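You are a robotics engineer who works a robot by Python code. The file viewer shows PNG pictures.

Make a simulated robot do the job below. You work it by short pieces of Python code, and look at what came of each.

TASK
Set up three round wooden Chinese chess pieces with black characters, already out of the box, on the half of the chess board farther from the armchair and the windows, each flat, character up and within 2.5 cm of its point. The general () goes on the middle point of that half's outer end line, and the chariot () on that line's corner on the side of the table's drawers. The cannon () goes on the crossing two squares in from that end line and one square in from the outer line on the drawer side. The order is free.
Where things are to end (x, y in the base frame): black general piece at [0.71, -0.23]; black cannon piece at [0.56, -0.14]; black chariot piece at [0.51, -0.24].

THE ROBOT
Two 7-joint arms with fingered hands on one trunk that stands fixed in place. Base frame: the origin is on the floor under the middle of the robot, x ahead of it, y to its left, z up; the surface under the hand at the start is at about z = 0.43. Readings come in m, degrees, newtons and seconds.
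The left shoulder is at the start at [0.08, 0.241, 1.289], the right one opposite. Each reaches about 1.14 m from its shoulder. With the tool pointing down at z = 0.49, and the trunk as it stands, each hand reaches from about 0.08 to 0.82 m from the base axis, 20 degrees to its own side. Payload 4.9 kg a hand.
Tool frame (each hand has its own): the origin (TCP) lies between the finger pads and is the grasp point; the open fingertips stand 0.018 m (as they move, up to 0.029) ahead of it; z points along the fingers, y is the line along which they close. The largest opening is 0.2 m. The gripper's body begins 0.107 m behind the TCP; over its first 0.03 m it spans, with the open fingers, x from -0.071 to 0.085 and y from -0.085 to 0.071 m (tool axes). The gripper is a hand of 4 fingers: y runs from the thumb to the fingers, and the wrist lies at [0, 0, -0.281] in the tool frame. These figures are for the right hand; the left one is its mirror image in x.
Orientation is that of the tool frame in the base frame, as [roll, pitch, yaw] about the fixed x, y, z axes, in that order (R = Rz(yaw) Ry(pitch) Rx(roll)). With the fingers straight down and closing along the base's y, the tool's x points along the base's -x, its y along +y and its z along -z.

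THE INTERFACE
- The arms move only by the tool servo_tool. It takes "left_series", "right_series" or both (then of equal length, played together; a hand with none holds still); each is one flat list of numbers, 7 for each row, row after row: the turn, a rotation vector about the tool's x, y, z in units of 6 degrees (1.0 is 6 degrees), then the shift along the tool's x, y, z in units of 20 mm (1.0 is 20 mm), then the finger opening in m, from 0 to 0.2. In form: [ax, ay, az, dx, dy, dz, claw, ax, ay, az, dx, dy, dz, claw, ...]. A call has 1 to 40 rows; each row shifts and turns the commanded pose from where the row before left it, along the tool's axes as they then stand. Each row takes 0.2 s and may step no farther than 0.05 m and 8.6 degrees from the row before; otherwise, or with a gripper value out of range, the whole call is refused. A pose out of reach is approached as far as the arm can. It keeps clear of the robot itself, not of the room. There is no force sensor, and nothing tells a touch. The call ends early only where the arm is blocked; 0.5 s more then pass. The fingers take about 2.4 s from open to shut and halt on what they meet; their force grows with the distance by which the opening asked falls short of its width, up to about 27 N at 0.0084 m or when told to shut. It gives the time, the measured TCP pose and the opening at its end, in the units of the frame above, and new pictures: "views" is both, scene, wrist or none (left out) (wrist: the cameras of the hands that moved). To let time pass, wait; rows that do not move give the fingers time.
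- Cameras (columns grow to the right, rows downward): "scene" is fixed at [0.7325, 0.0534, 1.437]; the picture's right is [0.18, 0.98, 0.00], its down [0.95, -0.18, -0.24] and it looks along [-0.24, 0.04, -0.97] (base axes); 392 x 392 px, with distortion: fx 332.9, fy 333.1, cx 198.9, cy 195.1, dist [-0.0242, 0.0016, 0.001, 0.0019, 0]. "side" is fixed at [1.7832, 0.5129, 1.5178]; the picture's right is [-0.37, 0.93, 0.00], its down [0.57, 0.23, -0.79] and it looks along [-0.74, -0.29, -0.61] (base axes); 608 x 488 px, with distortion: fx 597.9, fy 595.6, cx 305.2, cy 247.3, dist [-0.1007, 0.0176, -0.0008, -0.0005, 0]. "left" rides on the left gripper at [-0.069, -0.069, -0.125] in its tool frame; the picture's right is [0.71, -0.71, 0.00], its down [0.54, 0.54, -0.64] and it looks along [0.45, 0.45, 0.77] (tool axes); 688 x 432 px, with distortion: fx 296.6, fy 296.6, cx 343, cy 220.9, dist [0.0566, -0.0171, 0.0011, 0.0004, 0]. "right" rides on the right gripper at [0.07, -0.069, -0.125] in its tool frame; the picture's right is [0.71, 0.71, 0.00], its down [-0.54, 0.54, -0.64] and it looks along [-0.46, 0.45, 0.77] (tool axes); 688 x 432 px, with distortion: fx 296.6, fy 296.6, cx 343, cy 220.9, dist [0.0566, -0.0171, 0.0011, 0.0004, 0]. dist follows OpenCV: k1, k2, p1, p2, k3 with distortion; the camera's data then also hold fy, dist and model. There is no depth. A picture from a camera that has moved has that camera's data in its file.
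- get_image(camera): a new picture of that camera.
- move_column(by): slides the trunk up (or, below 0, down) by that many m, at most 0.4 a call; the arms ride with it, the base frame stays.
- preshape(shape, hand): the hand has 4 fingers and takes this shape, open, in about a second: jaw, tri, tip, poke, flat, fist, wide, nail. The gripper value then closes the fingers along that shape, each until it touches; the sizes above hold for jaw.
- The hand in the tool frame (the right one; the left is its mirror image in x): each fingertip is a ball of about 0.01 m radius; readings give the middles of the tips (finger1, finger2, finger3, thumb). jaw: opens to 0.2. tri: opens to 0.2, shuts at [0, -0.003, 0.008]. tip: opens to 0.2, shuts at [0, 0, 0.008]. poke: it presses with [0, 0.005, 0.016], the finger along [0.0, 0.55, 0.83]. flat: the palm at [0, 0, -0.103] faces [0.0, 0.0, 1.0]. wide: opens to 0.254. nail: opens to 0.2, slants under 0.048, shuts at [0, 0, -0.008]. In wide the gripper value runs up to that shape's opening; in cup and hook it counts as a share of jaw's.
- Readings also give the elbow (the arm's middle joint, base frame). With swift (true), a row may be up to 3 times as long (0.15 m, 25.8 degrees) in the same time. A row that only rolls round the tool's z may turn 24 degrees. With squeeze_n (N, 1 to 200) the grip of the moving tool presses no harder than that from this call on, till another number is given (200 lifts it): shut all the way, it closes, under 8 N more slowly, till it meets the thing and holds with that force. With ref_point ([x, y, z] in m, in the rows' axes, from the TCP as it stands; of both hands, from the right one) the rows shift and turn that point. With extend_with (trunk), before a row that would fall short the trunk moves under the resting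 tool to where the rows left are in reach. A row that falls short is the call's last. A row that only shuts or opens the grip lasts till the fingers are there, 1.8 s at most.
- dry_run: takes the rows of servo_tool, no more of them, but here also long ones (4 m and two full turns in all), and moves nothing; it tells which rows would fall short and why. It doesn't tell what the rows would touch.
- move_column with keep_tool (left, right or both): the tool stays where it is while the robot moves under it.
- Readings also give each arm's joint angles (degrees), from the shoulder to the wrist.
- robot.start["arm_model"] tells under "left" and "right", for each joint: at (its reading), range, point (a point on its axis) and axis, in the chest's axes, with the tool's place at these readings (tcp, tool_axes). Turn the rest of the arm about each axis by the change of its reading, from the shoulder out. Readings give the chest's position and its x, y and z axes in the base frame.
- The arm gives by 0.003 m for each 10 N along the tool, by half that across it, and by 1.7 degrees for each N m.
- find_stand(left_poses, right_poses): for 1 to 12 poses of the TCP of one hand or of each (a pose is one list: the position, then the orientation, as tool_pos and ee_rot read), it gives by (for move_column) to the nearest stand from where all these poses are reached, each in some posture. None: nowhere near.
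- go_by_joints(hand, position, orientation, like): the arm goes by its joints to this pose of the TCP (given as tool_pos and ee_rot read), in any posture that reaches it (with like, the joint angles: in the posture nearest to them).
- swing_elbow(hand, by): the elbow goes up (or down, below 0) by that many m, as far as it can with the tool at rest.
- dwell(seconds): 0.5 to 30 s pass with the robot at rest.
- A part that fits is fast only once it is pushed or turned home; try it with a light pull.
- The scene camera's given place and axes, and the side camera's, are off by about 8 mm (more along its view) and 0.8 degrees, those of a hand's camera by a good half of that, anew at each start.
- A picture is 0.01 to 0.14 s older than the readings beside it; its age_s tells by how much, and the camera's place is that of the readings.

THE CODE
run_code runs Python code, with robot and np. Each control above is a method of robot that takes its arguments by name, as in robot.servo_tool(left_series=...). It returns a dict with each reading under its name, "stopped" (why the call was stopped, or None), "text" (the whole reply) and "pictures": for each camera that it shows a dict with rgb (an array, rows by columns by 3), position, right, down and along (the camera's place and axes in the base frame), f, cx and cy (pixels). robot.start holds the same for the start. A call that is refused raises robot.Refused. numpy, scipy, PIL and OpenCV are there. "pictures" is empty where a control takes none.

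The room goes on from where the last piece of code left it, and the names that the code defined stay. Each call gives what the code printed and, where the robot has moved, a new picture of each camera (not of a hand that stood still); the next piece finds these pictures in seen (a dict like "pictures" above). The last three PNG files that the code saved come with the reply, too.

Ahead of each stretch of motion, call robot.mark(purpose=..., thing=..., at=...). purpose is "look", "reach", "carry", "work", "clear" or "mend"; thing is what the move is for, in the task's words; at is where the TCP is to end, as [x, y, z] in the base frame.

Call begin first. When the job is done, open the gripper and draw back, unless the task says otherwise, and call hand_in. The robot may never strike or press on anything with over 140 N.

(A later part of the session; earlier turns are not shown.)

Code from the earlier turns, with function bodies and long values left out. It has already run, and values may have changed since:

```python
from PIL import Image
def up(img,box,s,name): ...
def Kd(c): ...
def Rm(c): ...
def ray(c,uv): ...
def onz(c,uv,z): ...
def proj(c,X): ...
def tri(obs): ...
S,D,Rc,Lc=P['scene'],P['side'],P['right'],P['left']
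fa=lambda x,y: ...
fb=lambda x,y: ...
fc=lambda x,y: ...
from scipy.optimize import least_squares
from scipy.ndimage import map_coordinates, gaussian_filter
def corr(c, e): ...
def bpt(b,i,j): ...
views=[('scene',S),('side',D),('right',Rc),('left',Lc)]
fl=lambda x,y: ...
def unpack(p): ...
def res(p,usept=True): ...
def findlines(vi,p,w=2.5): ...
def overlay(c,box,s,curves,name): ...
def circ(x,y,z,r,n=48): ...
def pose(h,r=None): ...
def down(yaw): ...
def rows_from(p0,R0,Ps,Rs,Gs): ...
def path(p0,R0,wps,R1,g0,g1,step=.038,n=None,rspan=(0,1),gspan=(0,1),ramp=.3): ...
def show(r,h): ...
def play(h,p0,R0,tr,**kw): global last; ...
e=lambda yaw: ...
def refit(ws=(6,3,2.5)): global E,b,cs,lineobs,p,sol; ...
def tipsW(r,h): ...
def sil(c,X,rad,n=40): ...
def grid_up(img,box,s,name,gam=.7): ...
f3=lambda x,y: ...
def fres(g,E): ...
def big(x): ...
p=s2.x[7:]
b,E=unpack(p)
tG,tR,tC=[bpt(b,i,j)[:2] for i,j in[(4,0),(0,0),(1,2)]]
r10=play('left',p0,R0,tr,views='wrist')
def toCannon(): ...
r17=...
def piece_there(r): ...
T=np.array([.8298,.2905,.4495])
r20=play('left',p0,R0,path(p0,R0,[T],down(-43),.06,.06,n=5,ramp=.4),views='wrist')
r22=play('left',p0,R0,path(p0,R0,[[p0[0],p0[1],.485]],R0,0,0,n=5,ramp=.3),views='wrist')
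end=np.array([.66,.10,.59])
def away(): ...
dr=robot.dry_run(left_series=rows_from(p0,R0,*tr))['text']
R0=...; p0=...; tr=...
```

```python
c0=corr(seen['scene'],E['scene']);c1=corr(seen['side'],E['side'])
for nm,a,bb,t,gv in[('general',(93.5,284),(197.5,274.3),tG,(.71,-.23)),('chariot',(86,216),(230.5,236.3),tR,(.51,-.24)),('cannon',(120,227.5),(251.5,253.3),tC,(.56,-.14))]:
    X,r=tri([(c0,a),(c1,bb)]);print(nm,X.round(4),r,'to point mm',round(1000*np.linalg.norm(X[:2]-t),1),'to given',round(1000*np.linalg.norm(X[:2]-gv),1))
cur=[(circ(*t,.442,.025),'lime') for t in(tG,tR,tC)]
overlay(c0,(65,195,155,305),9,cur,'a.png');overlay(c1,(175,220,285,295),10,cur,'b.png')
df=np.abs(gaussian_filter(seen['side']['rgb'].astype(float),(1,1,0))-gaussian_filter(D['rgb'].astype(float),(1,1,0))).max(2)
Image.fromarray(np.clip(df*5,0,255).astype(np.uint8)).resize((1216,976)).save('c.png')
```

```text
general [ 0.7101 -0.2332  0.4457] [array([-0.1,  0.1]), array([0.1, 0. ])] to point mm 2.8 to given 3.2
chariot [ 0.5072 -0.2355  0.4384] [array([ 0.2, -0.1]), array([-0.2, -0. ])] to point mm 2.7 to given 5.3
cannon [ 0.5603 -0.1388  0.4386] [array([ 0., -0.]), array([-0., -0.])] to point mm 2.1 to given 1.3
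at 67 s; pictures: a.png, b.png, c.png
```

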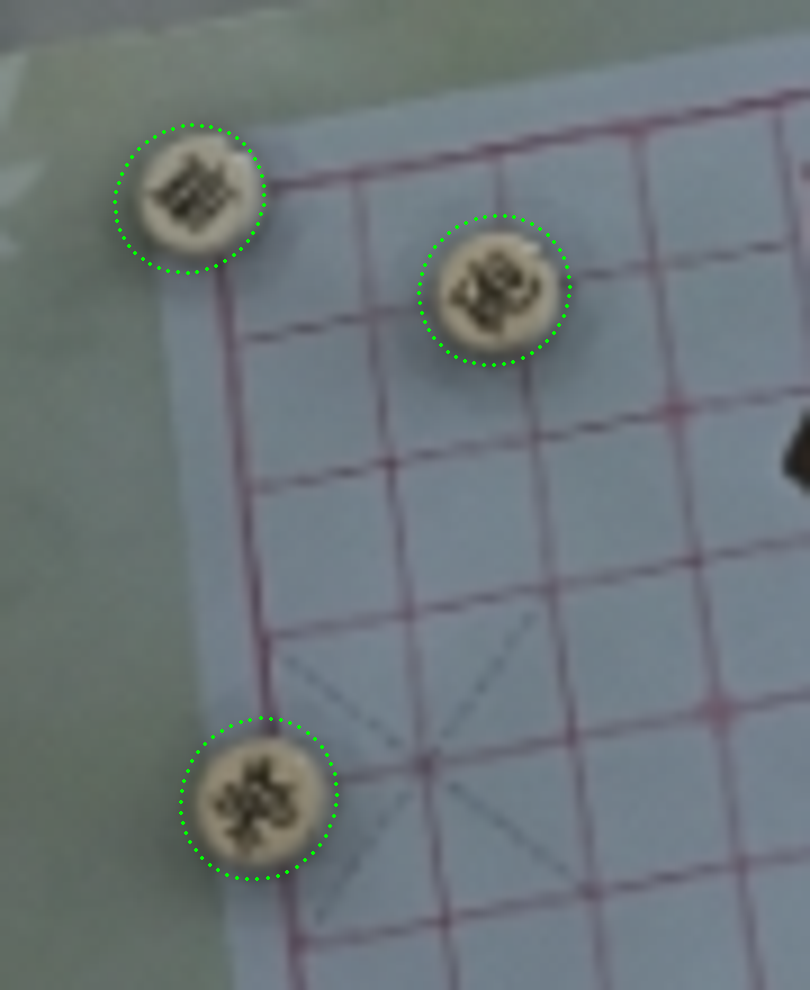

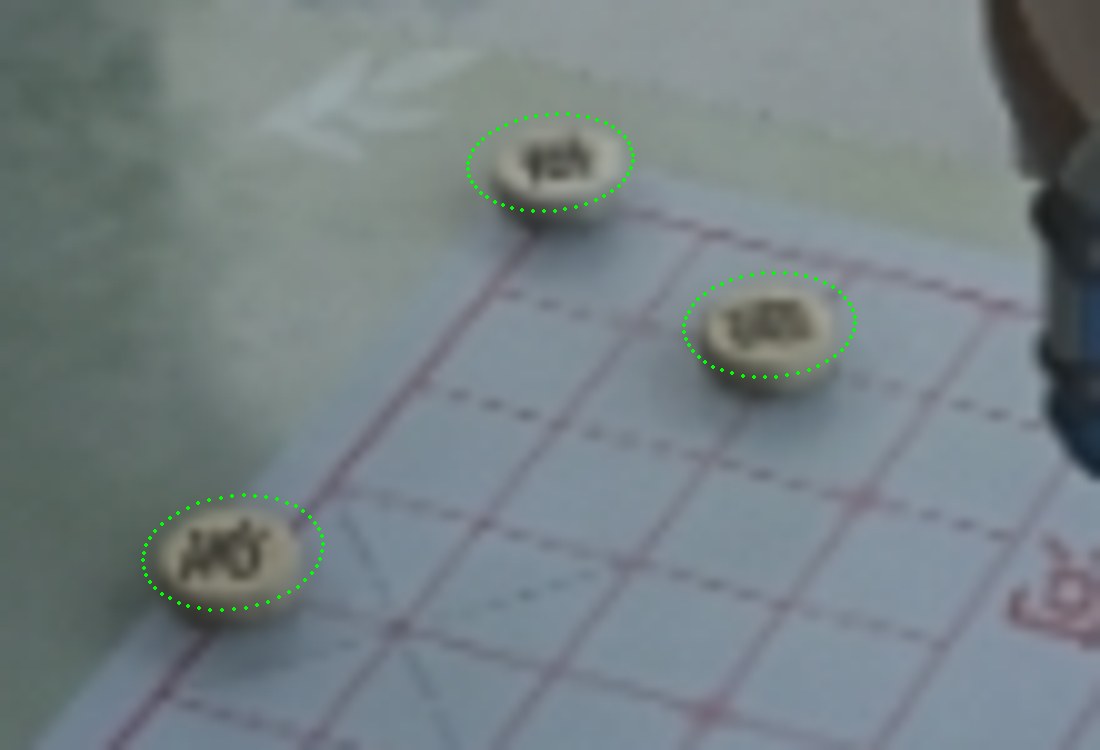

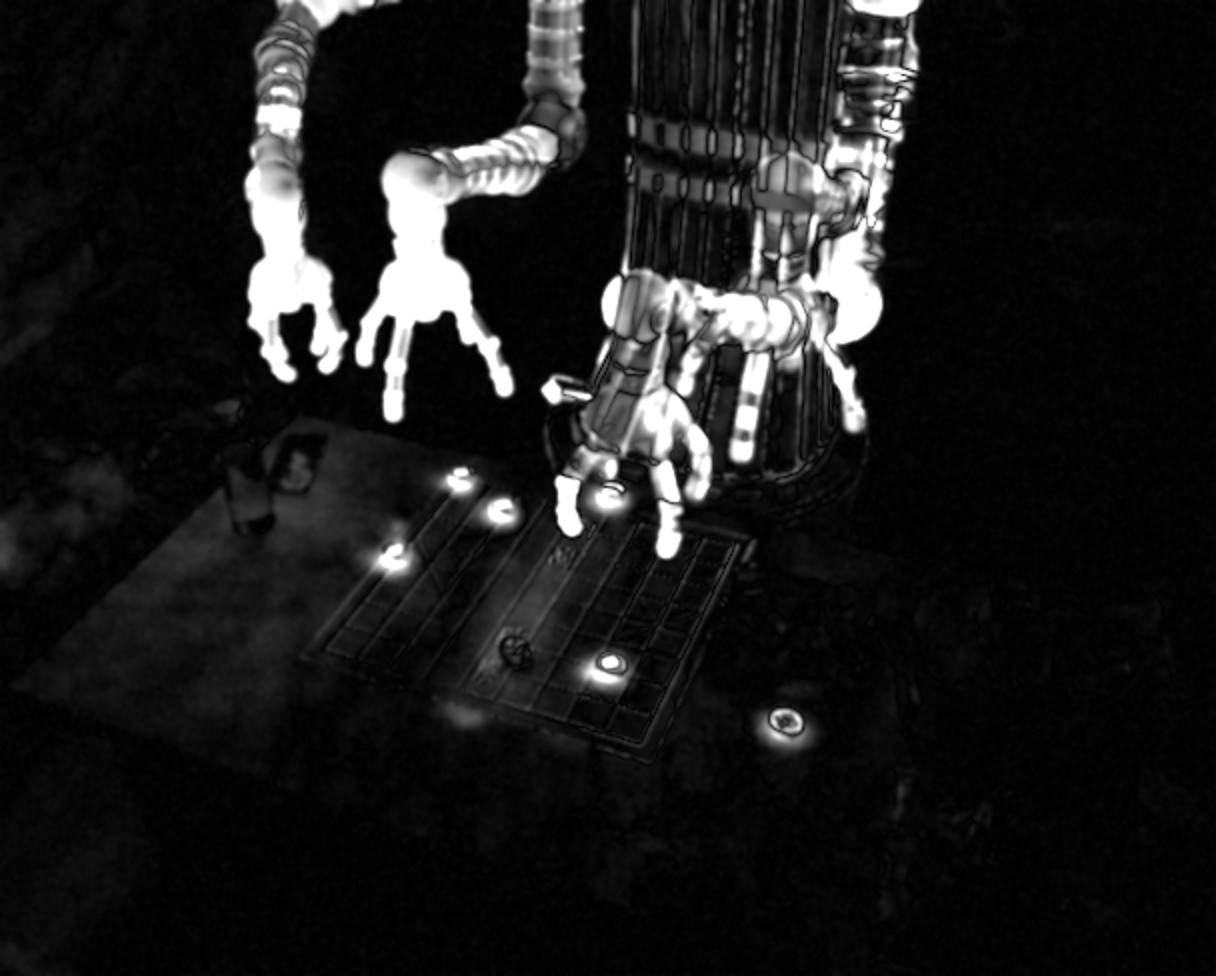

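```python
views+= [('scene',seen['scene']),('side',seen['side'])]
n=len(views);lo=[findlines(n-2,p),findlines(n-1,p)]
def rb(x):
    b2=b.copy();b2[[0,1,3]]+=x
    return np.concatenate([((proj(c,bpt(b2,I,J))-UV)*N).sum(1) for c,(vi,I,J,UV,N) in zip((c0,c1),lo)])
s=least_squares(rb,np.zeros(3),x_scale=.01,loss='soft_l1');print('board shift mm',s.x[:2]*1000,'deg',np.degrees(s.x[2]))
```

```text
board shift mm [0.43224089 2.31478291] deg -0.3917690578870653
at 67 s; pictures: none, as the robot has not moved
```

Request:
hand_in()

```text
Handed in.
```

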